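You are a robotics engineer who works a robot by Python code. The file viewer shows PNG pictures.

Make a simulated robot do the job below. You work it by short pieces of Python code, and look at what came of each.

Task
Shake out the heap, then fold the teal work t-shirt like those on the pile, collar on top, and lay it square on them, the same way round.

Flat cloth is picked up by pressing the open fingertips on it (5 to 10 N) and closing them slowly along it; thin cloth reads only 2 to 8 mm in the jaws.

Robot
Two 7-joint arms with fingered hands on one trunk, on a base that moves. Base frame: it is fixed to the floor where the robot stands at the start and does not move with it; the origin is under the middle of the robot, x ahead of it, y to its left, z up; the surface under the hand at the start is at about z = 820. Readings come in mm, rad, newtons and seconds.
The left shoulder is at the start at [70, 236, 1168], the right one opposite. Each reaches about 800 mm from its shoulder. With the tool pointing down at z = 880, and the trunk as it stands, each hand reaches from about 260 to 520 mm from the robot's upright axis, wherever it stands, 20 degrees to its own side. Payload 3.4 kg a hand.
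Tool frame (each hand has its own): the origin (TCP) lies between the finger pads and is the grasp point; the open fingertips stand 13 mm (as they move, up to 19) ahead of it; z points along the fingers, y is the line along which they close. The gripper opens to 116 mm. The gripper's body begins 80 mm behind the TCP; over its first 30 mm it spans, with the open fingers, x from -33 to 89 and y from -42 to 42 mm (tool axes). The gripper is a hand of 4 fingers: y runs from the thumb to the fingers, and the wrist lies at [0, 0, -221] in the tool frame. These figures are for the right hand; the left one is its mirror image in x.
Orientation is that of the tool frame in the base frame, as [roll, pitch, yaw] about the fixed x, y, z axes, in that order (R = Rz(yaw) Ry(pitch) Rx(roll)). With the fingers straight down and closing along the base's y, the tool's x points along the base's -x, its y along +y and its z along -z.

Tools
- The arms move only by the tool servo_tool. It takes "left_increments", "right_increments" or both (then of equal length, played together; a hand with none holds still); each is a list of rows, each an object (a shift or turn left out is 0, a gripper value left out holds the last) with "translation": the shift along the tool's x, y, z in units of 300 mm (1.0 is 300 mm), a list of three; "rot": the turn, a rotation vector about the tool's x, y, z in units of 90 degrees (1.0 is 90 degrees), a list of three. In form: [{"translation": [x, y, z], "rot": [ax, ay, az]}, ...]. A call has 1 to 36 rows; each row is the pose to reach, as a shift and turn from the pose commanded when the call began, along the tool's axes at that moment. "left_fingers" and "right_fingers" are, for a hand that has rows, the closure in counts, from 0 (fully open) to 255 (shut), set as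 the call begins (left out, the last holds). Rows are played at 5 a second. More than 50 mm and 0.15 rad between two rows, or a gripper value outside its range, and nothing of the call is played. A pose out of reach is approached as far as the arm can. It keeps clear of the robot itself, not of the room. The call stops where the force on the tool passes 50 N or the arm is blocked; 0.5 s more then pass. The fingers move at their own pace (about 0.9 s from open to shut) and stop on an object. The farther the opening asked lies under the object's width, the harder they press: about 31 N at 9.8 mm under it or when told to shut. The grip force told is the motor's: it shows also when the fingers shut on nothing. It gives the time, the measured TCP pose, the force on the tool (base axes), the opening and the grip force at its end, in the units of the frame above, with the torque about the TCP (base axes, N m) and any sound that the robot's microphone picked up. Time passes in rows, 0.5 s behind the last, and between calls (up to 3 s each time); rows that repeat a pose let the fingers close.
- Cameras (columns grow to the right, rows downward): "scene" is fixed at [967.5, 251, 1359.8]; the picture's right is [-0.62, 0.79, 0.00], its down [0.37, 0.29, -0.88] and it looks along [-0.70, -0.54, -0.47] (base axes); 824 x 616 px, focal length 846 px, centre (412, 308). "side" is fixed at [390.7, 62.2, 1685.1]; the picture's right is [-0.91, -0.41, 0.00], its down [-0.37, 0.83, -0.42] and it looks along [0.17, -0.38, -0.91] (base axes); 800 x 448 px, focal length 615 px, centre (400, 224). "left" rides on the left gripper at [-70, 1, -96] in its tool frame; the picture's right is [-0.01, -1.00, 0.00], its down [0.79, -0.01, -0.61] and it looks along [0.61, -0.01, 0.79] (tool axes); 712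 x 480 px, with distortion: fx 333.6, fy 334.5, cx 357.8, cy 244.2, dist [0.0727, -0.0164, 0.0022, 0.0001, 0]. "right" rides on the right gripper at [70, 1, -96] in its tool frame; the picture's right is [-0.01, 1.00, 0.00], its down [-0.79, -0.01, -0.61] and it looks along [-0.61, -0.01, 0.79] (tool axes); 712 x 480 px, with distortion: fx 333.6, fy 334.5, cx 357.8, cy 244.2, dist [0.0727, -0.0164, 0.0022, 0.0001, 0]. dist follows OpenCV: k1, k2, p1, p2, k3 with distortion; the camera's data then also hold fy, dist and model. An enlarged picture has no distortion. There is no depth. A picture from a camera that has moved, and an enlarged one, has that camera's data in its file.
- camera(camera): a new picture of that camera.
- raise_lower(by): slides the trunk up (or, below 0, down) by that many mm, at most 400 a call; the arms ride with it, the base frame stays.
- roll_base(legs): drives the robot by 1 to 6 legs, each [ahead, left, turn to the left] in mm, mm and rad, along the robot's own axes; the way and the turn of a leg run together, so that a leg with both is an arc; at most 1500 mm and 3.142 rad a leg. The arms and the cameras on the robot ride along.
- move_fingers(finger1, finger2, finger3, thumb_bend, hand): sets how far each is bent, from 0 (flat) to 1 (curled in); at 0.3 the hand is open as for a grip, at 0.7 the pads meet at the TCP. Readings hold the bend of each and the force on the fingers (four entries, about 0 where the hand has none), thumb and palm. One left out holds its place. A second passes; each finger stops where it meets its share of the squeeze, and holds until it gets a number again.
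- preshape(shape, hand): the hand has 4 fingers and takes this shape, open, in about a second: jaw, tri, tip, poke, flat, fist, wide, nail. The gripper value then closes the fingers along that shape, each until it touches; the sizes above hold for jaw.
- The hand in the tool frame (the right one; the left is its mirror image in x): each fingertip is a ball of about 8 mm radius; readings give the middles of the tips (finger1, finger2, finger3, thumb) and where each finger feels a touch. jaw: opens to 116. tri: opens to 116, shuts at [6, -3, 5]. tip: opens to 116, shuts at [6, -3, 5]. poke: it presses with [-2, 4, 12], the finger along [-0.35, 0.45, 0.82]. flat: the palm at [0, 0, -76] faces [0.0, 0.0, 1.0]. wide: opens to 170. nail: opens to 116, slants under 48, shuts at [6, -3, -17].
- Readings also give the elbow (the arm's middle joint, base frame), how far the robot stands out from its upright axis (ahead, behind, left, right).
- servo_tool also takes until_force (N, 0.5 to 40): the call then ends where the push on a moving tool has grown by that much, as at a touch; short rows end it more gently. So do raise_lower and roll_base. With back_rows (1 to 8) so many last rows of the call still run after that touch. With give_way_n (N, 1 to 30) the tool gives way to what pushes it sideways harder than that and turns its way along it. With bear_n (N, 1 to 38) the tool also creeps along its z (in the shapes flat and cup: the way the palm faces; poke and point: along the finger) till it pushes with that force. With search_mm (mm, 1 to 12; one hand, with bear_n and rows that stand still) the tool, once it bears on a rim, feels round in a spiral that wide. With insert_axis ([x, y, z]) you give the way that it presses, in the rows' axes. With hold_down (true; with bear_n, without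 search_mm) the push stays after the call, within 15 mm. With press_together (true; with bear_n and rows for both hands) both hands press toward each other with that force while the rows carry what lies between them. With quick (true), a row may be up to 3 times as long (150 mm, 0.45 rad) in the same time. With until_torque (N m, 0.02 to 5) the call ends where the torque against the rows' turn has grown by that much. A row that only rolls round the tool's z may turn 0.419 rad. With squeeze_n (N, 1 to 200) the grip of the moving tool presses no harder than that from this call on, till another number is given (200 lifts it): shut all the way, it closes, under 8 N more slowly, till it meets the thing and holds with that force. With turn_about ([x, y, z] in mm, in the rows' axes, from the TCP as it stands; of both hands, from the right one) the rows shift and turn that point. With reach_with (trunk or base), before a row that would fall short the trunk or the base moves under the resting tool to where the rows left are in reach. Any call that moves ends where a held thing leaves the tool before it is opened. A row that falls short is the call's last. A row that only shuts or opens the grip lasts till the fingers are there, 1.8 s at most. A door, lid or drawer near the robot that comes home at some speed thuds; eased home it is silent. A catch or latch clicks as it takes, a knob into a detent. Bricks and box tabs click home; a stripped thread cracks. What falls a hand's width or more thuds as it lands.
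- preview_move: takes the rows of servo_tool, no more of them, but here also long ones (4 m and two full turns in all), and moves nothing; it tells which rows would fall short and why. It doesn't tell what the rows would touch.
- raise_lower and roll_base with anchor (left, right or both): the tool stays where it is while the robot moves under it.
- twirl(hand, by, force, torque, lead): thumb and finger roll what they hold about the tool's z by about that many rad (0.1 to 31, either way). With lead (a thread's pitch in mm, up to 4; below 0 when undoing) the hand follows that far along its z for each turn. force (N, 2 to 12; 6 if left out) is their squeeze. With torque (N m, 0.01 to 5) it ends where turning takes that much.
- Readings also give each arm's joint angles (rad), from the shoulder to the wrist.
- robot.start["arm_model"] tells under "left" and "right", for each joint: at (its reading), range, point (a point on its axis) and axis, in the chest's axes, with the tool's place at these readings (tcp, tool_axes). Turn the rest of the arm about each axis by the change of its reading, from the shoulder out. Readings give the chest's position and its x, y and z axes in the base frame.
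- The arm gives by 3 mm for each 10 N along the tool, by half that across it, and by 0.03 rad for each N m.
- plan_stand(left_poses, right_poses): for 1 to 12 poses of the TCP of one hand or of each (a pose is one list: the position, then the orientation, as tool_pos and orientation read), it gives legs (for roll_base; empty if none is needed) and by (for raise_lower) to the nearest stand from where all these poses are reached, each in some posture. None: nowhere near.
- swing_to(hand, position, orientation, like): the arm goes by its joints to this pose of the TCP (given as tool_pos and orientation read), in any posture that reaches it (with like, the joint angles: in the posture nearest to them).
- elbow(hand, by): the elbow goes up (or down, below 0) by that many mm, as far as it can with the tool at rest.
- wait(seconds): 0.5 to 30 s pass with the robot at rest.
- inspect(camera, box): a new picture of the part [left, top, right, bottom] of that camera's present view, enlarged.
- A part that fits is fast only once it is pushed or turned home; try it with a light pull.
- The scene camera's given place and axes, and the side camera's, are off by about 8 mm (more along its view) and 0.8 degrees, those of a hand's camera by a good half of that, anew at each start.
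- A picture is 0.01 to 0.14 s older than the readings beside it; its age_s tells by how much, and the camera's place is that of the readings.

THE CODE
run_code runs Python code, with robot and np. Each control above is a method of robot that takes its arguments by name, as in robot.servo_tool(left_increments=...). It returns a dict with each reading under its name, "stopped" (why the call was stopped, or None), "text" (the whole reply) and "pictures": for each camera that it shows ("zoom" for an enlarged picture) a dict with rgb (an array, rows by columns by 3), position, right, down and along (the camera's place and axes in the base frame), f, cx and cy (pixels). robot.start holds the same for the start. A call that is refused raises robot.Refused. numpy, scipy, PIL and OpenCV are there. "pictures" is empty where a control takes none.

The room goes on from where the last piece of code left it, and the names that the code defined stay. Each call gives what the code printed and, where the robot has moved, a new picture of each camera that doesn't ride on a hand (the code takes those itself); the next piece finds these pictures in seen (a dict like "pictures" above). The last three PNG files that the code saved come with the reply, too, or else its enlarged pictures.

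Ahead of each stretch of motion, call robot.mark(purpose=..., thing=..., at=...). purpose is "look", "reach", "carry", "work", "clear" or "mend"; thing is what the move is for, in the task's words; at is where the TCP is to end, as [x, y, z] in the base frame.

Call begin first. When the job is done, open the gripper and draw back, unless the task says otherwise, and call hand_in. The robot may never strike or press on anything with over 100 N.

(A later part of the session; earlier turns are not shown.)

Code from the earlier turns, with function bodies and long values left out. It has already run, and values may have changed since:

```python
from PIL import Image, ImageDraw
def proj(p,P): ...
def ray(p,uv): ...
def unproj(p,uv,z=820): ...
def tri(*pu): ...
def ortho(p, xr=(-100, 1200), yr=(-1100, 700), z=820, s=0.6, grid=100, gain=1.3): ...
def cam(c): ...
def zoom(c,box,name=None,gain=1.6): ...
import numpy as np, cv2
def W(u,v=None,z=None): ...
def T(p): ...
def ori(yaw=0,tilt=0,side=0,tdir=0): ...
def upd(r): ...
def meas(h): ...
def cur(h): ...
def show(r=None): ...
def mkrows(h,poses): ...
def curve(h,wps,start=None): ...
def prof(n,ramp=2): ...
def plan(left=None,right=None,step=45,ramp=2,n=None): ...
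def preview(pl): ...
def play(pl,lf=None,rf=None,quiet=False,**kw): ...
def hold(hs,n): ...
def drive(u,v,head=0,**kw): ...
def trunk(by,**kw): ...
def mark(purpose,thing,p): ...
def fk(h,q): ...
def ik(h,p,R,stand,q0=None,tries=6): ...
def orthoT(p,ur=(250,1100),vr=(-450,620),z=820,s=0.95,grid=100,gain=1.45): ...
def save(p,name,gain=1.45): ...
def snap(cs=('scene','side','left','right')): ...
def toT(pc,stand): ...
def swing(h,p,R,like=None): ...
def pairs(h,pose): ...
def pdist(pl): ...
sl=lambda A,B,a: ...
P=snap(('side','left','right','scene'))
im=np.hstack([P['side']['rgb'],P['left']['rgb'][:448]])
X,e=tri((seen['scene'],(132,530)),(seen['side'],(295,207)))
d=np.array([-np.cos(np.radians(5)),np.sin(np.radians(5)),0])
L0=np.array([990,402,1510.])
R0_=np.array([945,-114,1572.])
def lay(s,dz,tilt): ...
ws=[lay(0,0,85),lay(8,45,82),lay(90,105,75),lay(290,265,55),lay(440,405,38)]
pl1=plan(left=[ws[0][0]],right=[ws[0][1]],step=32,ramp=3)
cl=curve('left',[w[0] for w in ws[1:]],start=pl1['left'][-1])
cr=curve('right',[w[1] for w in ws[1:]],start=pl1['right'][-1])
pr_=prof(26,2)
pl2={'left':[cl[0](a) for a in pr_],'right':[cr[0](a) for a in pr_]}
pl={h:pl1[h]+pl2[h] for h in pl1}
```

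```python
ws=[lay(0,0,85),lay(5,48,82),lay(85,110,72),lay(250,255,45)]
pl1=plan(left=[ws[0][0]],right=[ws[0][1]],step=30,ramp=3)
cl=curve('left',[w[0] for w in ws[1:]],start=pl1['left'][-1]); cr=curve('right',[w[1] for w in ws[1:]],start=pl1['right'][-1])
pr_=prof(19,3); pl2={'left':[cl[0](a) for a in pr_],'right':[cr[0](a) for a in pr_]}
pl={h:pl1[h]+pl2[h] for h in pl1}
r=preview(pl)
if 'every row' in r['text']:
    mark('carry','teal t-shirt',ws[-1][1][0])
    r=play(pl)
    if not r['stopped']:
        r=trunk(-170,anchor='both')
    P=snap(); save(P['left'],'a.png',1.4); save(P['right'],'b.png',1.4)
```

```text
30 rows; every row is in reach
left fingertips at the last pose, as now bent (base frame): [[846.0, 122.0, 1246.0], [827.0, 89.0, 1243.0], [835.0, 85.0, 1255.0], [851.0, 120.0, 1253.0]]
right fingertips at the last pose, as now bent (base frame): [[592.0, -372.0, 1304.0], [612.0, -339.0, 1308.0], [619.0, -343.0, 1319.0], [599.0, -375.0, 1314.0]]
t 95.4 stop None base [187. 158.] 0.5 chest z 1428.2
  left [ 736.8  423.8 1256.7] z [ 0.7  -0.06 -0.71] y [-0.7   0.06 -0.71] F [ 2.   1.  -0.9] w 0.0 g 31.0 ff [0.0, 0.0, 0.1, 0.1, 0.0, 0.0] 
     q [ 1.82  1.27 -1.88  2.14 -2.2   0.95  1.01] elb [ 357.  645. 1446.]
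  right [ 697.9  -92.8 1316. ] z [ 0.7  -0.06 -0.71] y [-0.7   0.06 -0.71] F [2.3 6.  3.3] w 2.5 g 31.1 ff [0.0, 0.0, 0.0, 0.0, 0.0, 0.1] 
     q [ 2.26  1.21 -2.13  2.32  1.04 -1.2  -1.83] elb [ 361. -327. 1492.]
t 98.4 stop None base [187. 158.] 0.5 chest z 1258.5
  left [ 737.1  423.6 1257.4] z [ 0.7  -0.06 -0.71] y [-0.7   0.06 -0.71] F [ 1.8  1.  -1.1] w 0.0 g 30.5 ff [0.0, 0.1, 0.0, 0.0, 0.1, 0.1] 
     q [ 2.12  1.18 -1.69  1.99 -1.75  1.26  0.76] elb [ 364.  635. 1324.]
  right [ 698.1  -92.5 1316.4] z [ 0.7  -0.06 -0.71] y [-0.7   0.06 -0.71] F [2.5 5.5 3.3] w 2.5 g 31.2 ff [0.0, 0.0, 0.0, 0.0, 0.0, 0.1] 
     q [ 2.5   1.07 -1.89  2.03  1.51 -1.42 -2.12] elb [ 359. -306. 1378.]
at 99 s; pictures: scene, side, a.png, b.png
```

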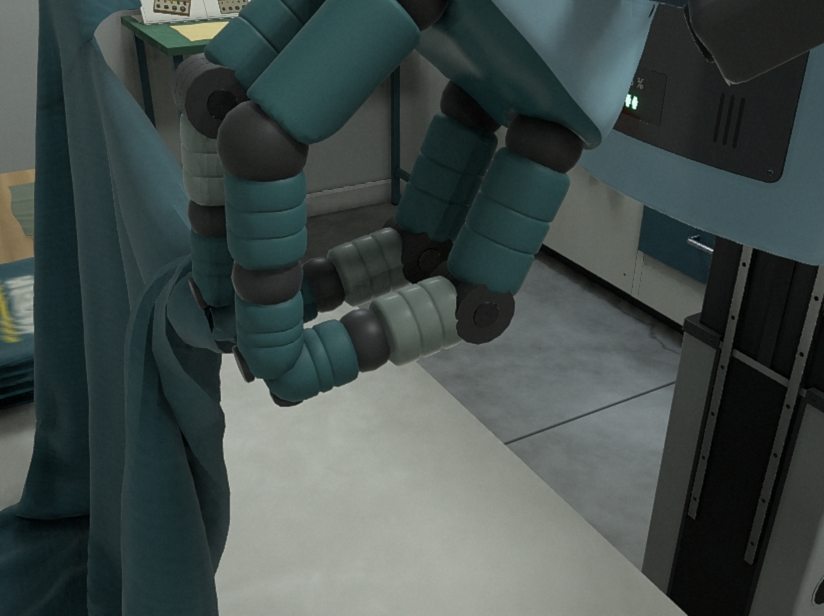

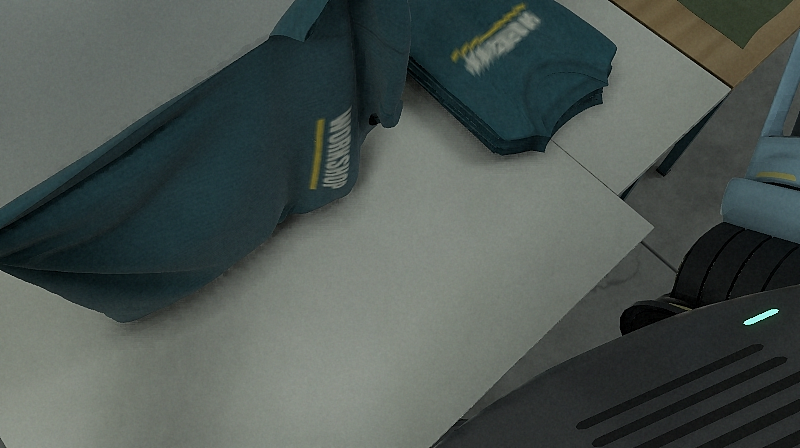

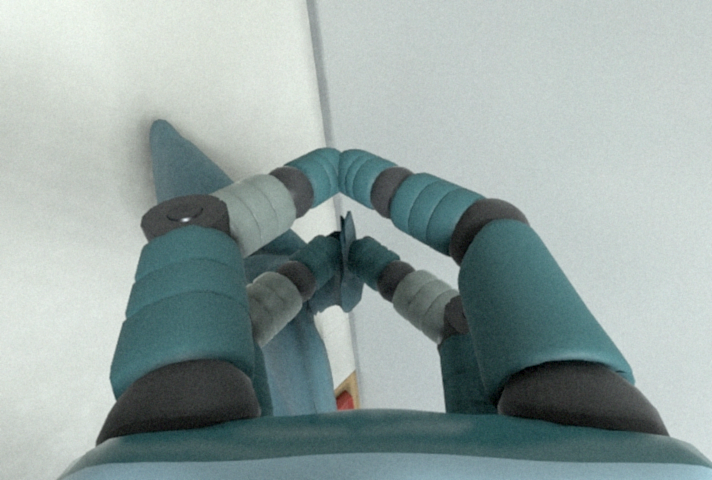

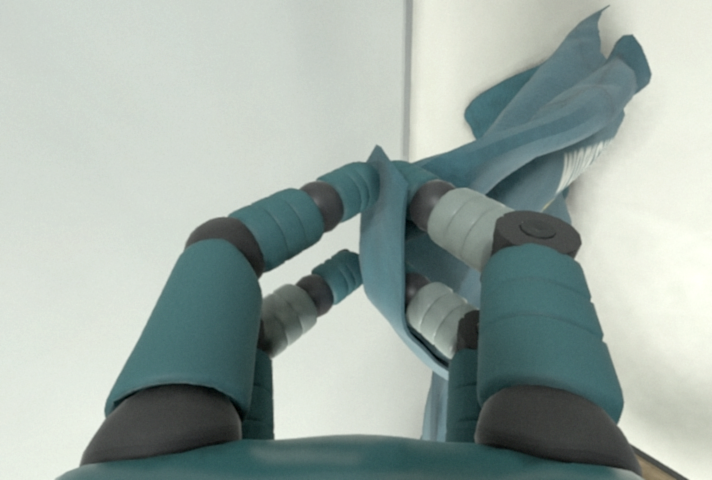

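```python
print('far cuff',T(unproj(P['right'],(467,110),825)).round(),T(unproj(P['right'],(478,137),825)).round())
X,e=tri((P['side'],(125,320)),(P['left'],(158,121))); print('H2',T(X).round(),e)
X,e=tri((P['side'],(388,126)),(P['right'],(630,35))); print('N1',T(X).round(),e)
print('N2',T(unproj(P['right'],(608,6),830)).round(),T(unproj(P['right'],(608,6),870)).round())
zr=zoom('right',[430,0,680,240],'a.png',1.6)
zd=zoom('side',[230,20,450,250],'b.png',2.2)
```

```text
far cuff [934.  -9. 825.] [908.  33. 825.]
H2 [800. 338. 798.] [4.0, 4.0]
N1 [ 717. -117.  932.] [0.9, 0.9]
N2 [ 770. -137.  830.] [ 759. -139.  870.]
at 99 s; pictures: a.png, b.png
```

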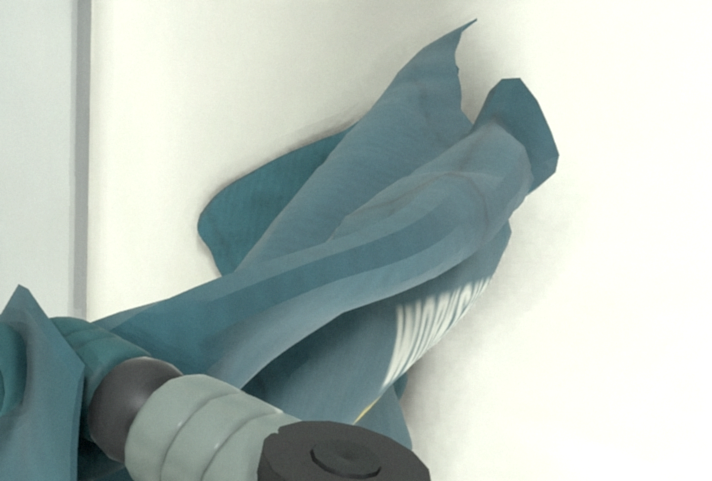

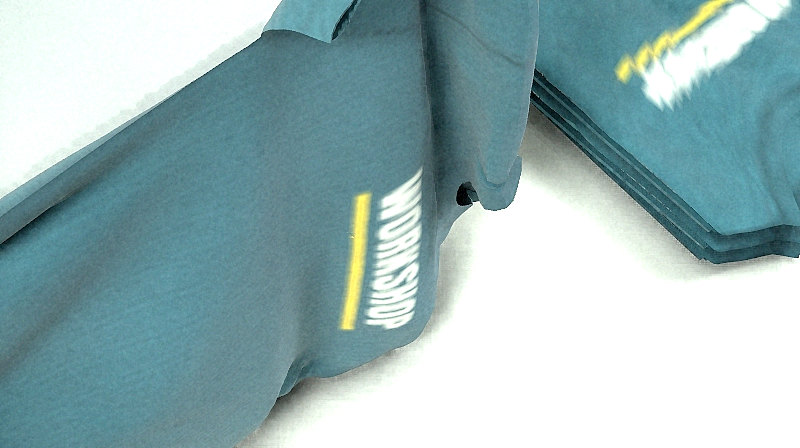

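```python
zs=zoom('scene',[0,230,420,616],'a.png',2.4)
zl=zoom('left',[110,100,370,300],'b.png',1.6)
zd=zoom('side',[0,170,320,350],'c.png',2.4)
```

```text
at 99 s; pictures: a.png, b.png, c.png
```

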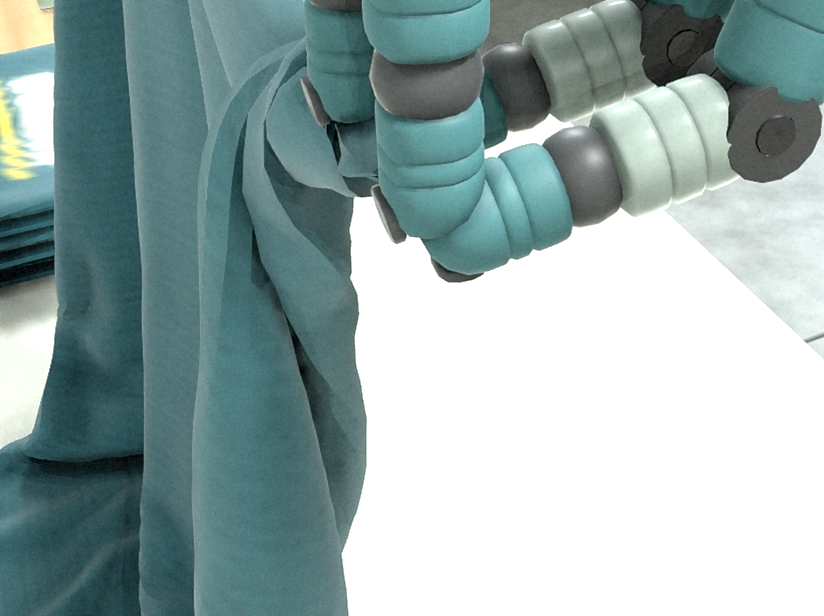

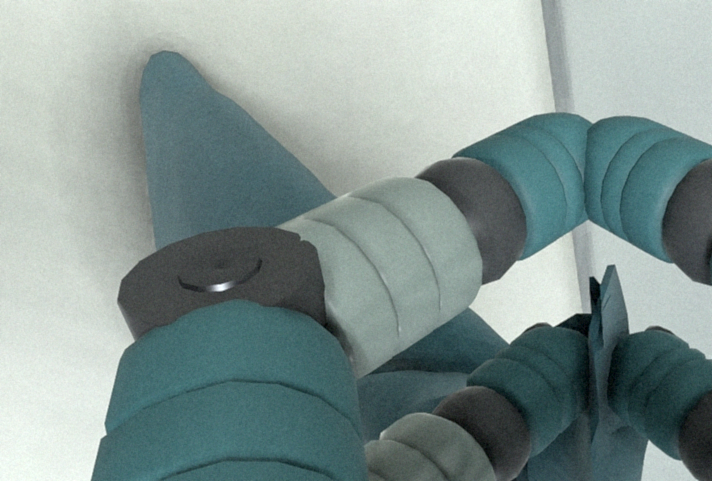

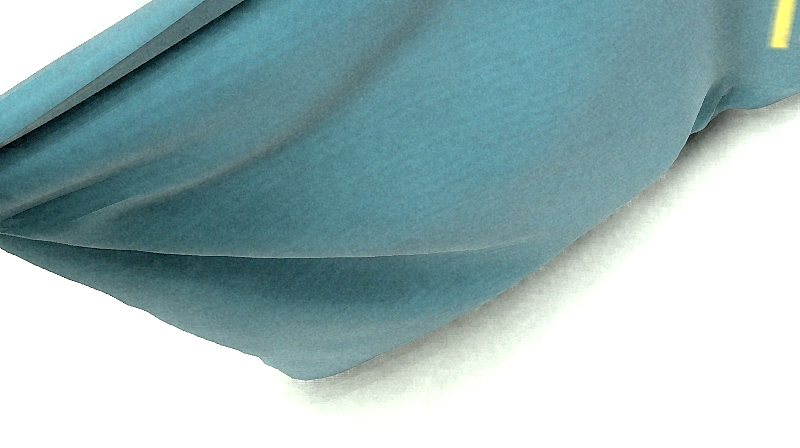

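```python
zs=zoom('scene',[20,0,320,300],'a.png',2.2)
zd=zoom('side',[100,0,400,170],'b.png',2.2)
a=pairs('left',cur('left'))[0]; b=pairs('right',cur('right'))[1]
line=np.array([a+(b-a)*t for t in np.linspace(0,1,11)])
for c,z,n in(('scene',zs,'a.png'),('side',zd,'b.png')):
    I=Image.open(n);D=ImageDraw.Draw(I)
    for dz,col in((0,'red'),(-40,'yellow'),(-80,'lime')):
        for u,v in proj(z,line+[0,0,dz]): D.ellipse([u-3,v-3,u+3,v+3],fill=col)
    I.save(n)
```

```text
at 99 s; pictures: a.png, b.png
```

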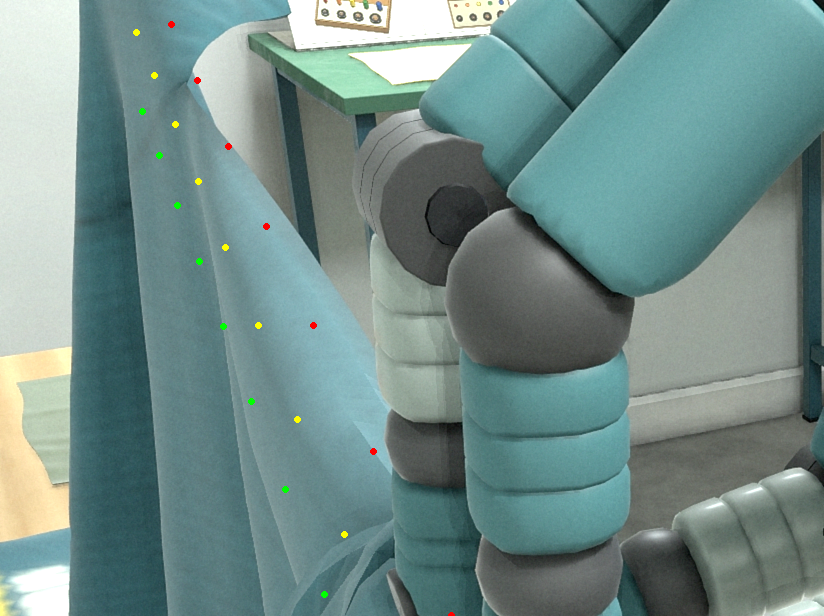

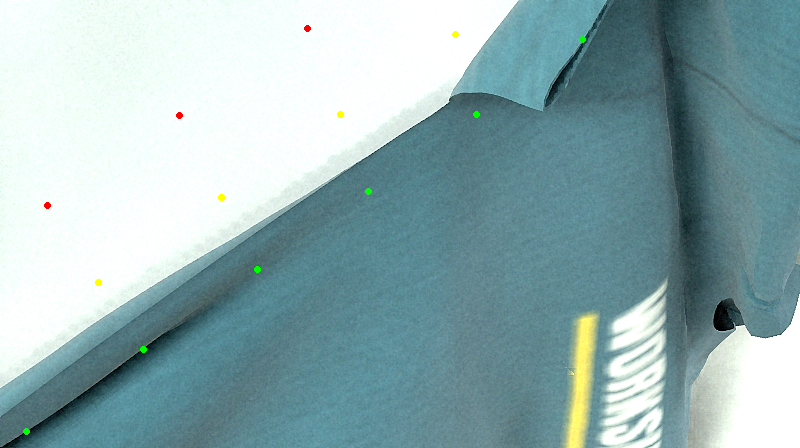

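```python
pl=plan(left=[((590,448,1100),ori(-3,15,tdir=-3)),((445,465,945),ori(0,-15))],right=[((560,-80,1185),ori(-3,12,tdir=-3)),((432,-66,1048),ori(0,-20))],step=30,ramp=3)
print(pdist(pl)); r=preview(pl)
if 'every row' in r['text']:
    mark('carry','teal t-shirt',(432,-66,1048))
    r=play(pl)
    P=snap(); orthoT(P['side']).save('a.png'); save(P['left'],'b.png',1.3); save(P['right'],'c.png',1.3)
```

```text
[483, 485, 486, 489, 491, 493, 494, 496, 498, 499, 500, 501, 502, 502, 503, 503, 503, 503]
18 rows; every row is in reach
left fingertips at the last pose, as now bent (base frame): [[586.0, 277.0, 945.0], [568.0, 243.0, 945.0], [582.0, 237.0, 943.0], [594.0, 273.0, 944.0]]
right fingertips at the last pose, as now bent (base frame): [[352.0, -242.0, 1048.0], [371.0, -209.0, 1047.0], [382.0, -214.0, 1045.0], [364.0, -247.0, 1046.0]]
t 103.2 stop None base [187. 158.] 0.5 chest z 1259.0
  left [443.8 465.  945.1] z [-0.26  0.   -0.97] y [-0.97  0.    0.26] F [1.5 0.6 0.3] w 0.0 g 31.1 ff [0.0, 0.1, 0.1, 0.0, 0.0, 0.0] 
     q [ 1.62  1.54 -2.    2.35 -1.66  1.48  0.81] elb [ 287.  664. 1249.]
  right [ 431.6  -66.5 1048.4] z [-0.34 -0.   -0.94] y [-0.94  0.01  0.34] F [ 2.6  0.8 -0.1] w 2.5 g 31.2 ff [0.1, 0.0, 0.1, 0.1, 0.0, 0.1] 
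     q [ 2.13  1.24 -2.15  2.46  1.96 -1.55 -2.  ] elb [ 361. -331. 1305.]
at 103 s; pictures: scene, side, a.png, b.png, c.png
```

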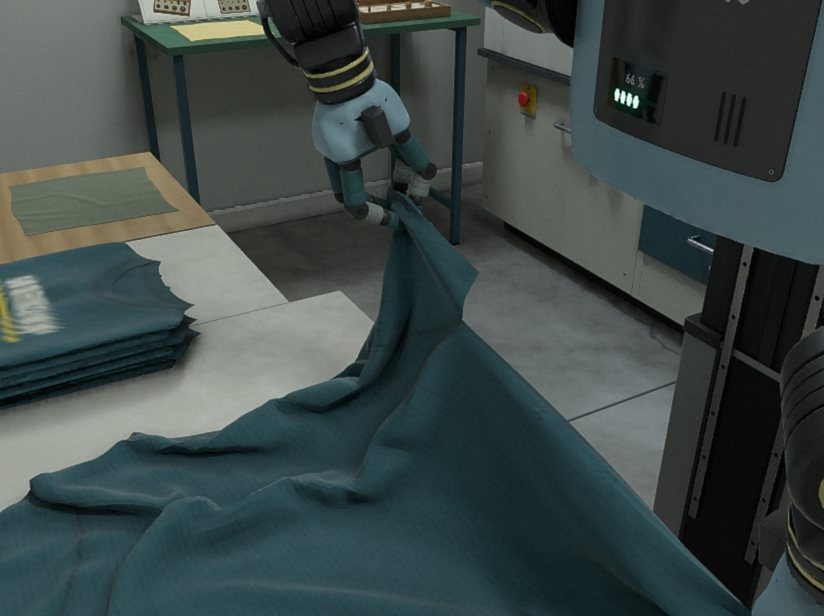

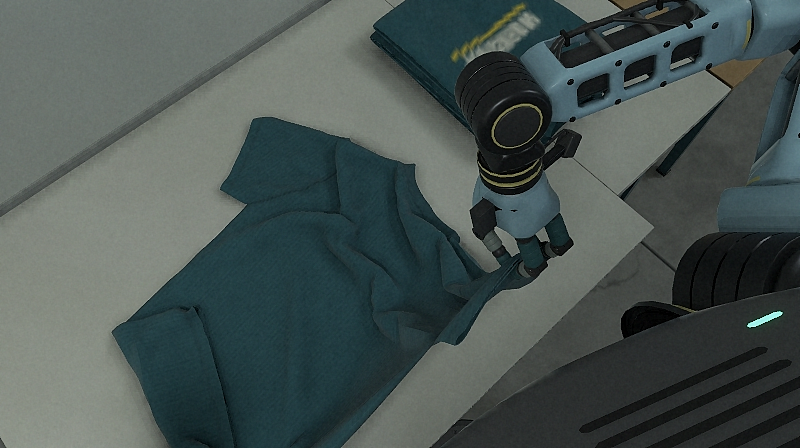

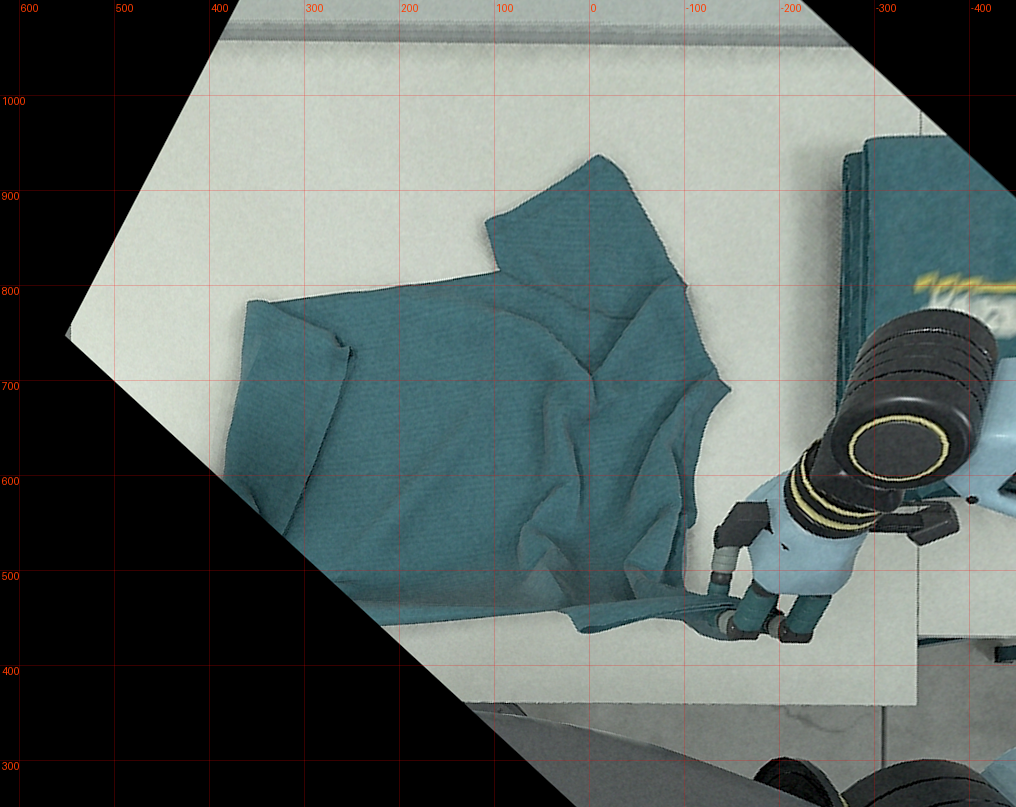

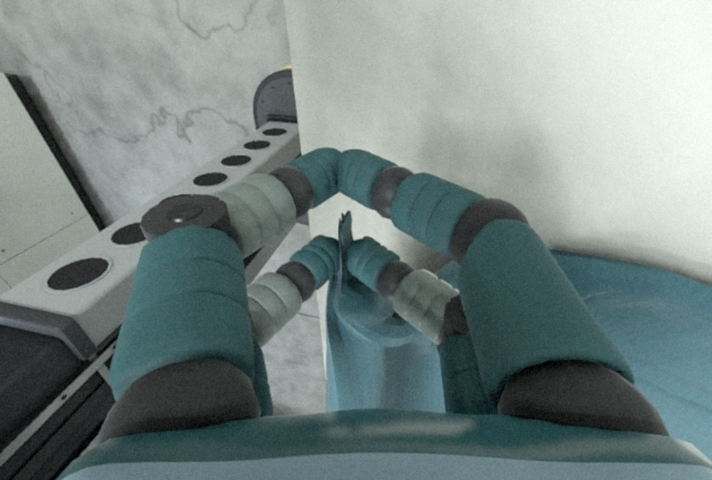

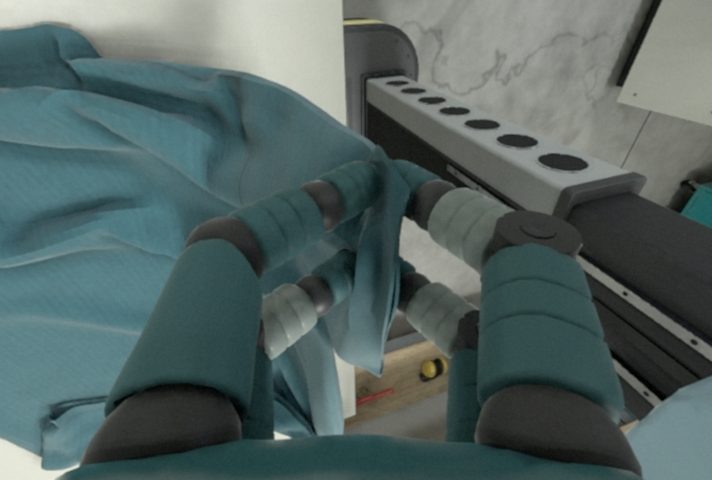

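```python
for n,pu in {'armpit':[(P['side'],(440,342)),(P['scene'],(462,320))],'Cu':[(P['side'],(455,345)),(P['scene'],(478,272)),(P['right'],(380,375))],'N2':[(P['side'],(413,165)),(P['scene'],(132,434))],'S2':[(P['side'],(347,138)),(P['scene'],(33,480))]}.items():
    X,e=tri(*pu); print(n,T(X).round(),e, np.linalg.norm(X-pairs('left',cur('left'))[0]).round(),np.linalg.norm(X-pairs('right',cur('right'))[1]).round())
zd=zoom('side',[200,100,560,400],'a.png',2.4)
zs=zoom('scene',[0,170,560,616],'b.png',2.4)
```

```text
armpit [ 432.   59. 1000.] [4.6, 4.6] 391.0 115.0
Cu [ 414.   55. 1037.] [6.7, 6.7, 2.8] 404.0 104.0
N2 [ 694. -146.  834.] [9.4, 9.4] 651.0 351.0
S2 [793. -94. 851.] [8.2, 8.2] 650.0 414.0
at 103 s; pictures: a.png, b.png
```

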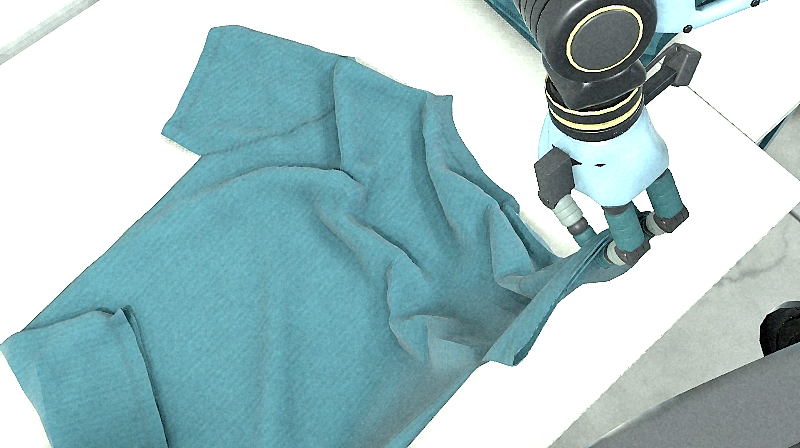

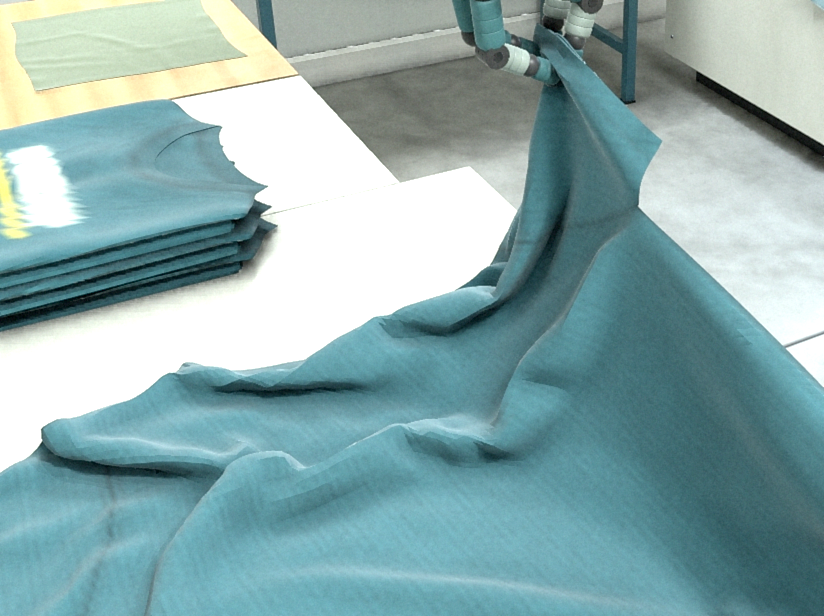

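```python
pl=plan(left=[((400,463,915),ori(0,-22)),((450,462,898),ori(0,-25)),((500,461,848),ori(0,-25))],
        right=[((408,-64,1005),ori(5,30,tdir=185)),((485,-60,985),ori(14,30,tdir=195)),((570,-55,922),ori(22,28,tdir=203)),((615,-50,850),ori(28,25,tdir=208))],step=24,ramp=2)
print(pdist(pl)); r=preview(pl)
if 'every row' in r['text']:
    mark('work','teal t-shirt (fold near side)',(615,-50,850))
    r=play(pl)
    P=snap(); orthoT(P['side']).save('a.png'); save(P['left'],'b.png',1.3); save(P['right'],'c.png',1.5)
```

```text
[502, 500, 497, 495, 495, 496, 496, 495, 494, 493, 492, 491, 490, 489, 488, 488, 487]
17 rows; every row is in reach
left fingertips at the last pose, as now bent (base frame): [[635.0, 252.0, 850.0], [617.0, 218.0, 851.0], [630.0, 212.0, 846.0], [643.0, 248.0, 848.0]]
right fingertips at the last pose, as now bent (base frame): [[534.0, -307.0, 851.0], [536.0, -269.0, 850.0], [548.0, -268.0, 847.0], [547.0, -306.0, 849.0]]
t 107.2 stop None base [187. 158.] 0.5 chest z 1258.0
  left [498.8 461.1 848.3] z [-0.42 -0.   -0.91] y [-0.91 -0.    0.42] F [0.8 1.3 1. ] w 0.0 g 31.1 ff [0.0, 0.0, 0.0, 0.0, 0.0, 0.1] 
     q [ 1.44  1.08 -2.08  1.81 -1.49  1.31  0.68] elb [ 399.  622. 1224.]
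  right [614.2 -50.6 849.9] z [-0.38 -0.2  -0.9 ] y [-0.8  -0.42  0.43] F [ 2.6 -0.1  0.6] w 2.5 g 30.9 ff [0.1, 0.0, 0.0, 0.0, 0.0, 0.0] 
     q [ 1.48  0.48 -2.12  1.33  1.79 -1.39 -2.82] elb [ 510. -182. 1219.]
at 107 s; pictures: scene, side, a.png, b.png, c.png
```

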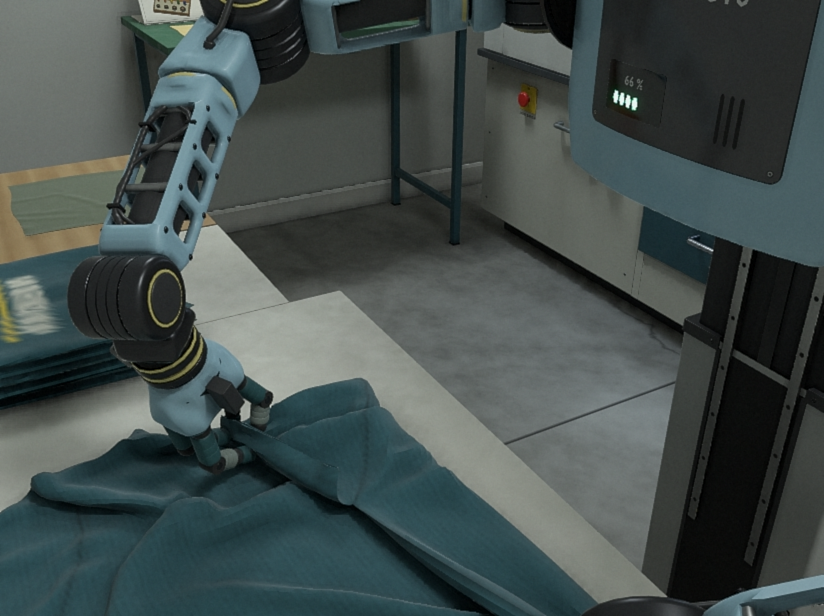

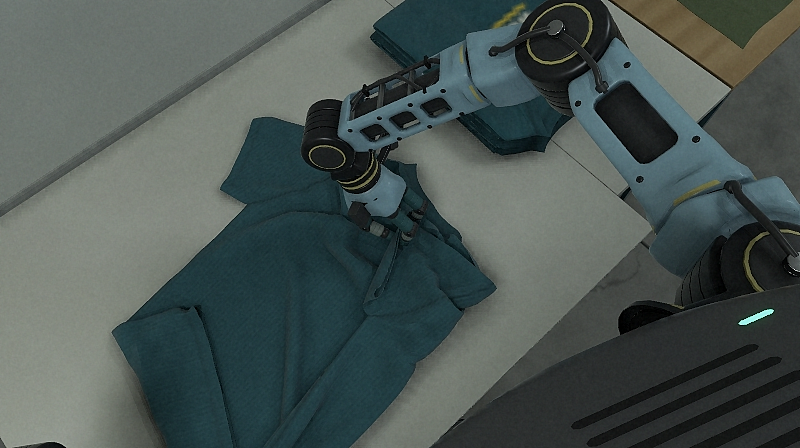

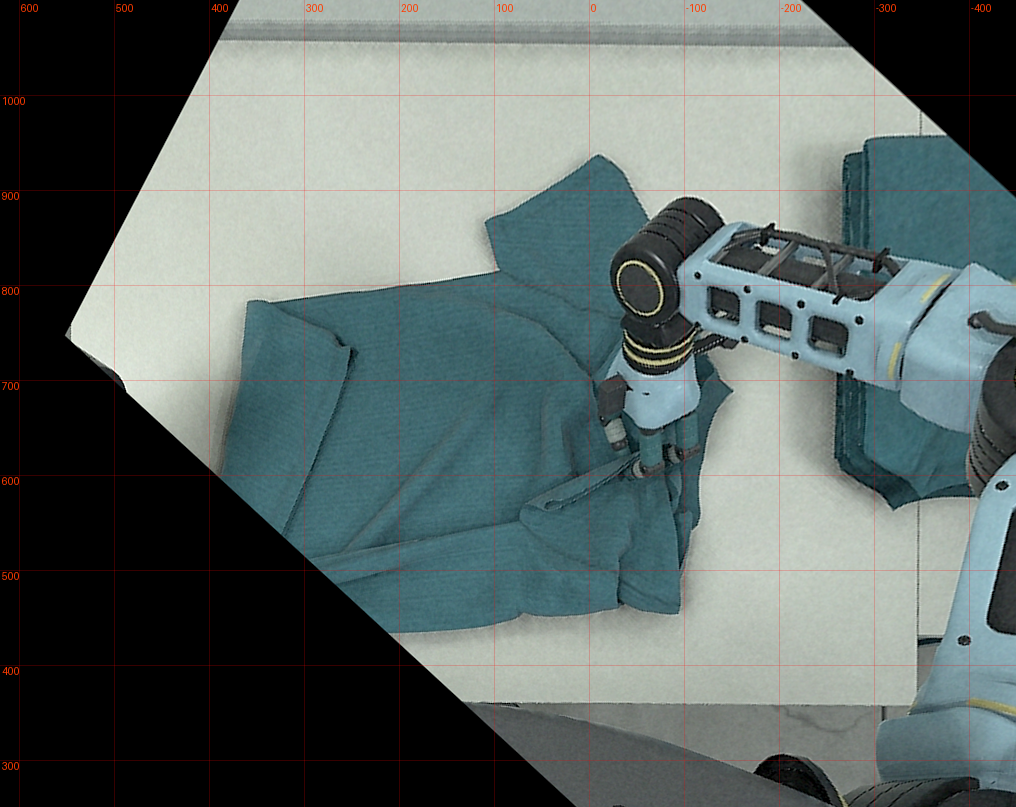

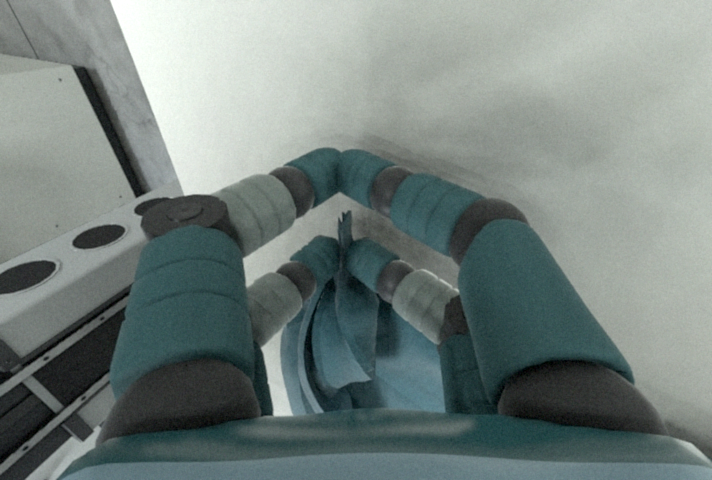

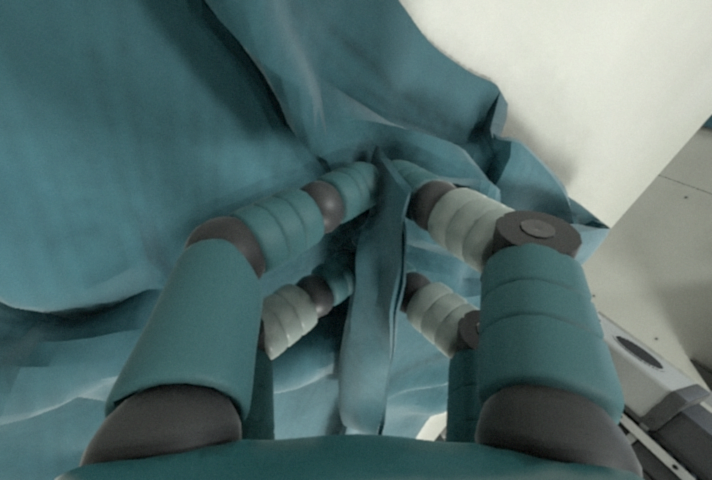

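```python
pl=plan(left=[((512,461,846),None)],right=[((631,-50,848),None)],n=2,ramp=0)
r=play(pl,quiet=True)
mark('clear','teal t-shirt',(660,-60,960))
r=play(hold(['left','right'],2),lf=175,rf=175,quiet=True)
pl=plan(left=[((530,463,900),None),((610,440,1010),ori(0,-5))],right=[((650,-45,900),None),((610,-130,1010),ori(0,0))],step=35)
r=preview(pl)
r=play(pl)
P=snap(); orthoT(P['side']).save('a.png'); save(P['left'],'b.png',1.3); save(P['right'],'c.png',1.5)
```

```text
10 rows; every row is in reach
left fingertips at the last pose, as now bent (base frame): [[716.0, 195.0, 1007.0], [700.0, 160.0, 1007.0], [749.0, 139.0, 1002.0], [764.0, 174.0, 1002.0]]
right fingertips at the last pose, as now bent (base frame): [[481.0, -367.0, 1006.0], [495.0, -331.0, 1006.0], [540.0, -350.0, 1006.0], [526.0, -386.0, 1006.0]]
t 112.4 stop None base [187. 158.] 0.5 chest z 1258.0
  left [ 609.1  439.3 1009.7] z [-0.09  0.   -1.  ] y [-1.   -0.    0.09] F [1.1 1.5 0.6] w 37.0 g 0.0 ff [0.1, 0.0, 0.0, 0.1, 0.0, 0.1] 
     q [ 1.76  1.13 -1.87  1.93 -1.48  1.49  0.77] elb [ 392.  628. 1276.]
  right [ 609.8 -130.9 1009.6] z [-0.01 -0.   -1.  ] y [-1.    0.    0.01] F [2.2 2.1 2.1] w 36.3 g 0.2 ff [0.1, 0.1, 0.0, 0.0, 0.0, 0.0] 
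     q [ 1.93  1.2  -2.06  2.02  1.62 -1.38 -2.34] elb [ 380. -325. 1289.]
at 112 s; pictures: scene, side, a.png, b.png, c.png
```

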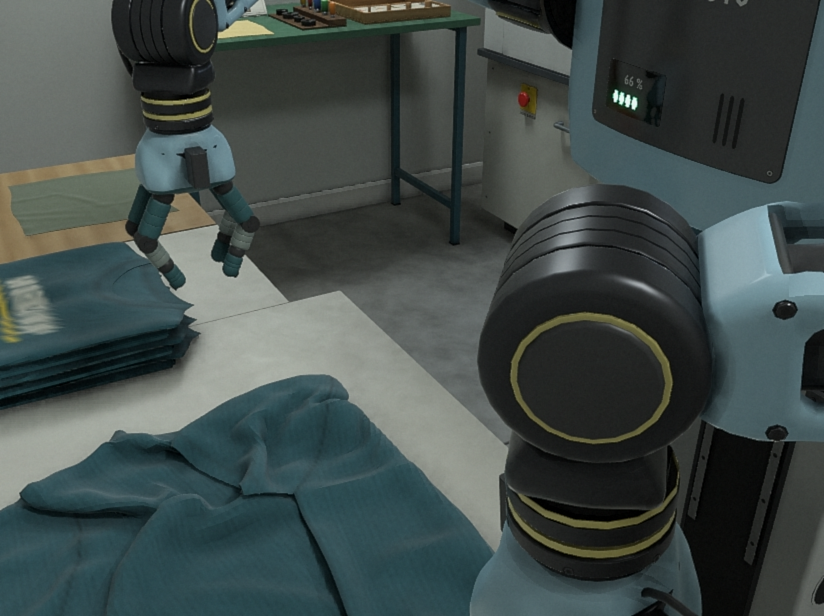

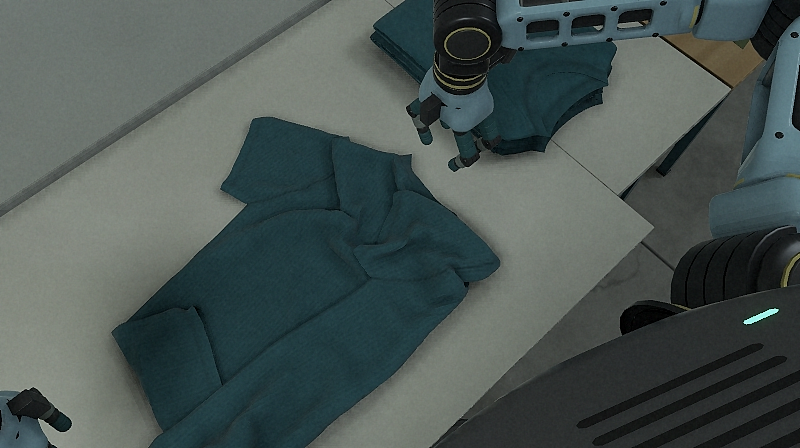

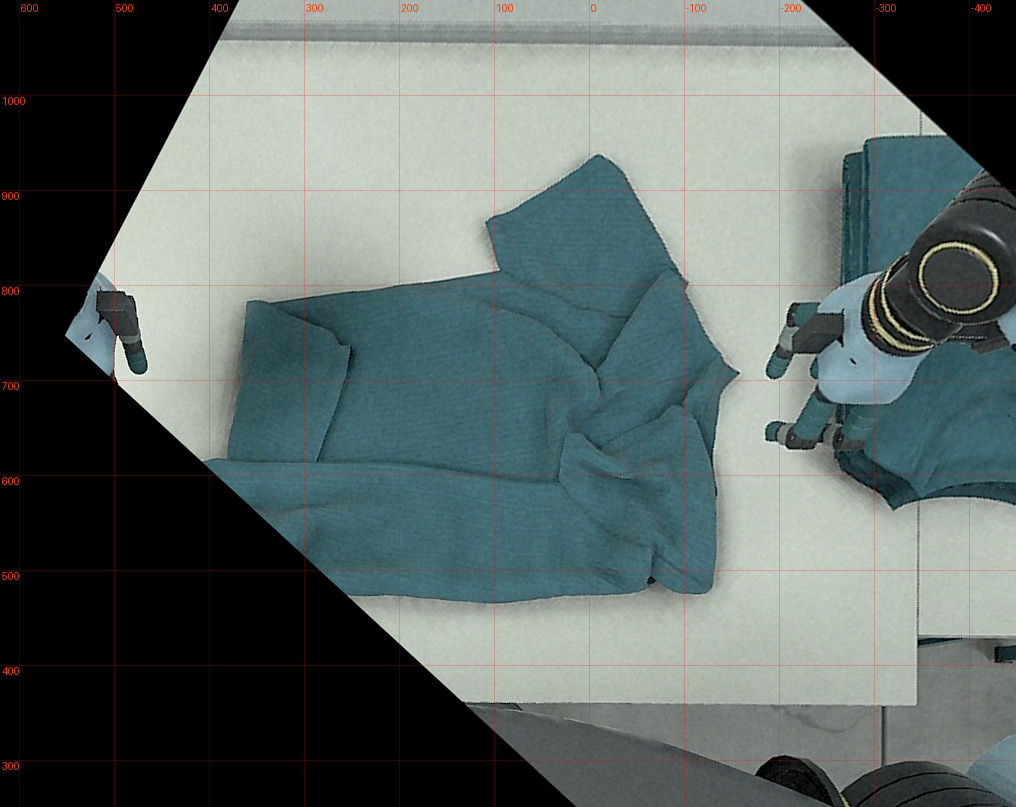

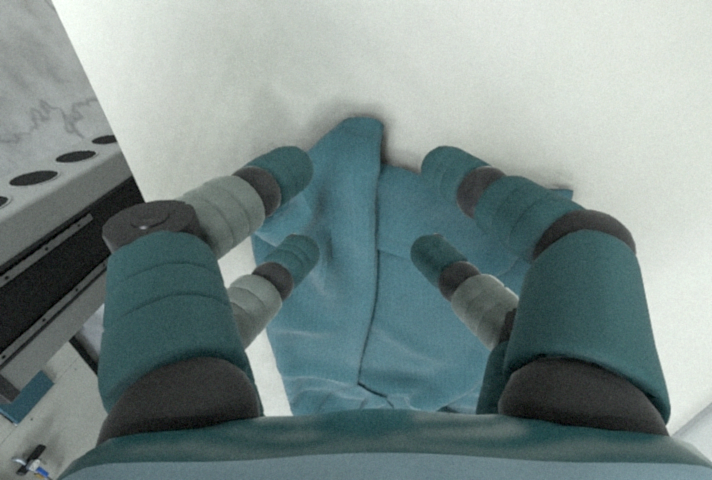

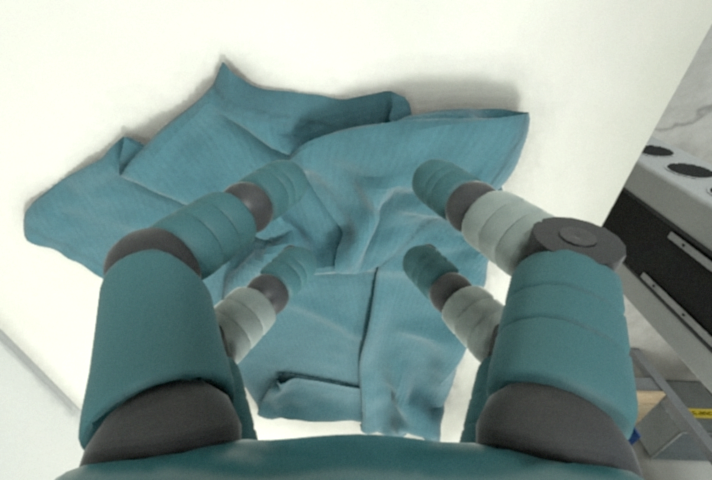

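```python
zl=zoom('left',[230,90,600,340]); zr=zoom('right',[90,40,560,300]); zd=zoom('side',[90,100,520,448])
orthoT(zl,(400,850),(150,550),z=828,s=2,grid=50,gain=1.4).save('a.png')
orthoT(zr,(400,900),(-250,150),z=835,s=2,grid=50,gain=1.6).save('b.png')
orthoT(zd,(400,960),(-220,480),z=828,s=1.6,grid=50,gain=2.4).save('c.png')
```

```text
at 112 s; pictures: a.png, b.png, c.png
```

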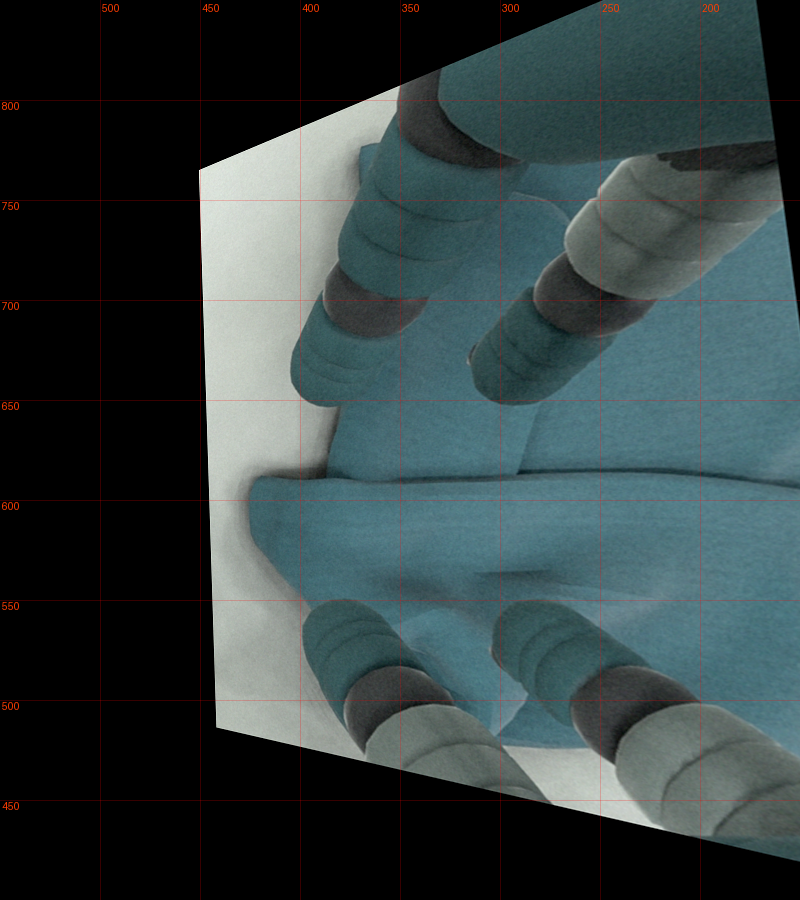

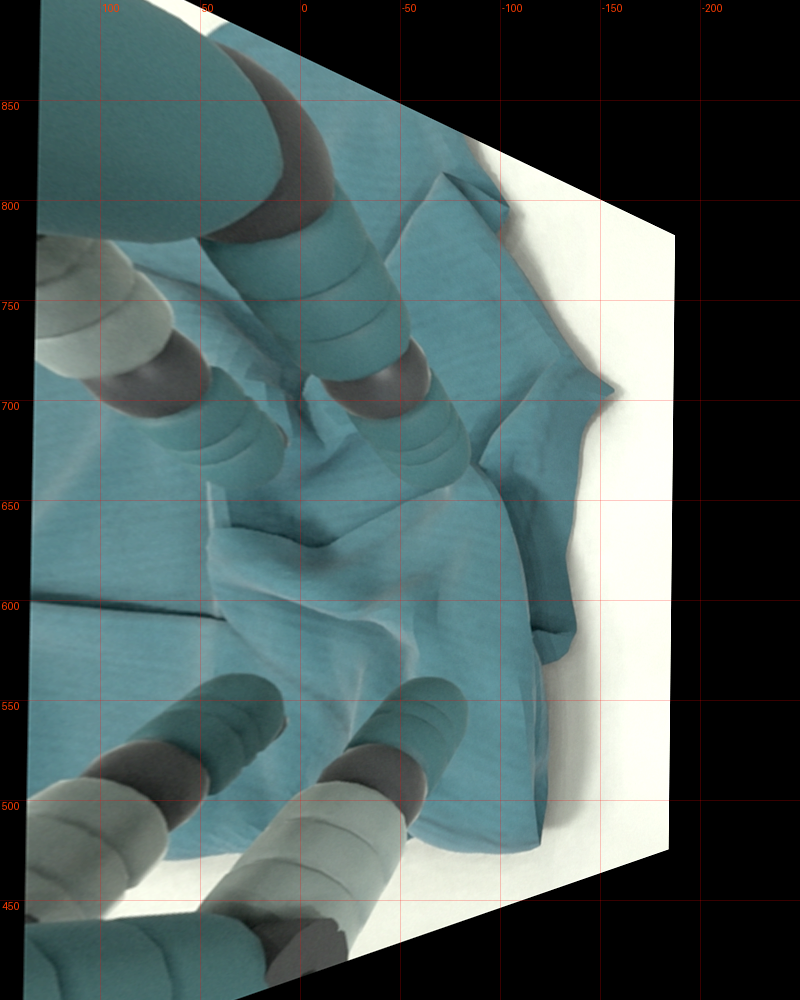

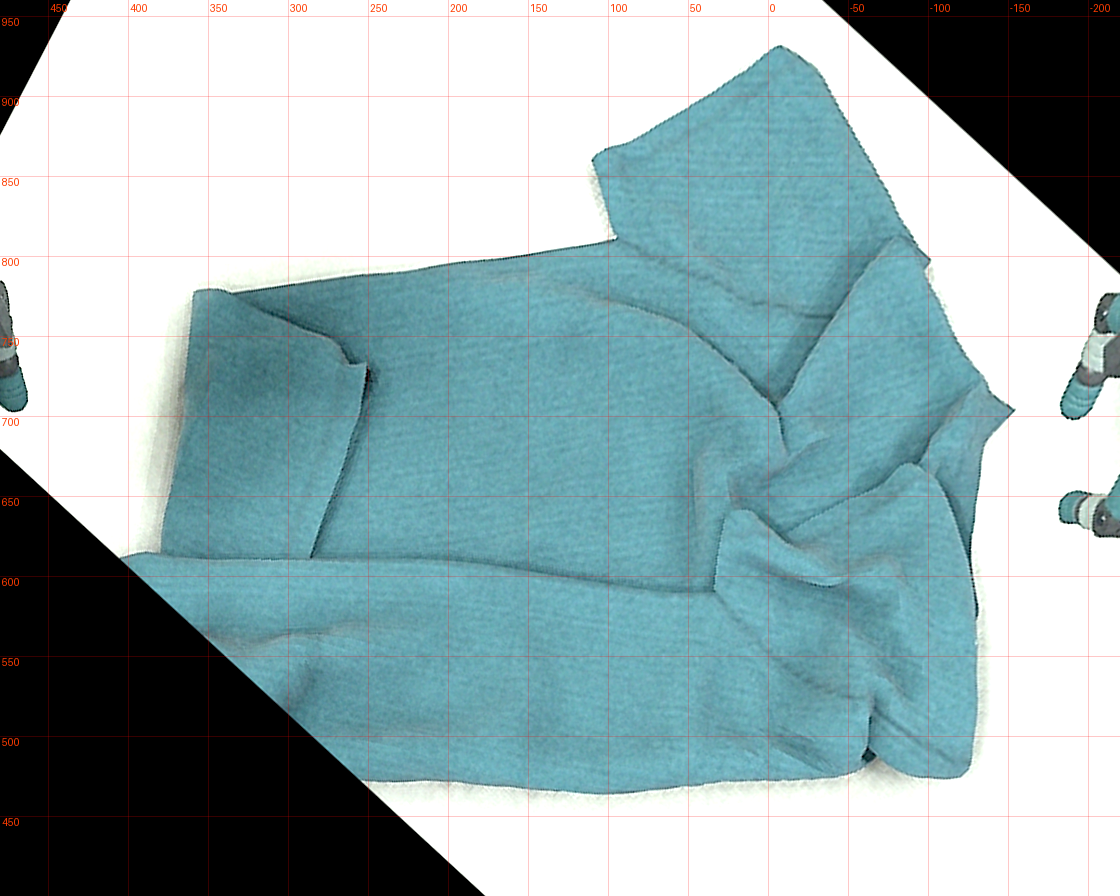

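```python
zd=zoom('side',[100,285,260,375],'a.png',2.6)
zr=zoom('right',[240,360,380,440],'b.png',1.8)
```

```text
at 112 s; pictures: a.png, b.png
```

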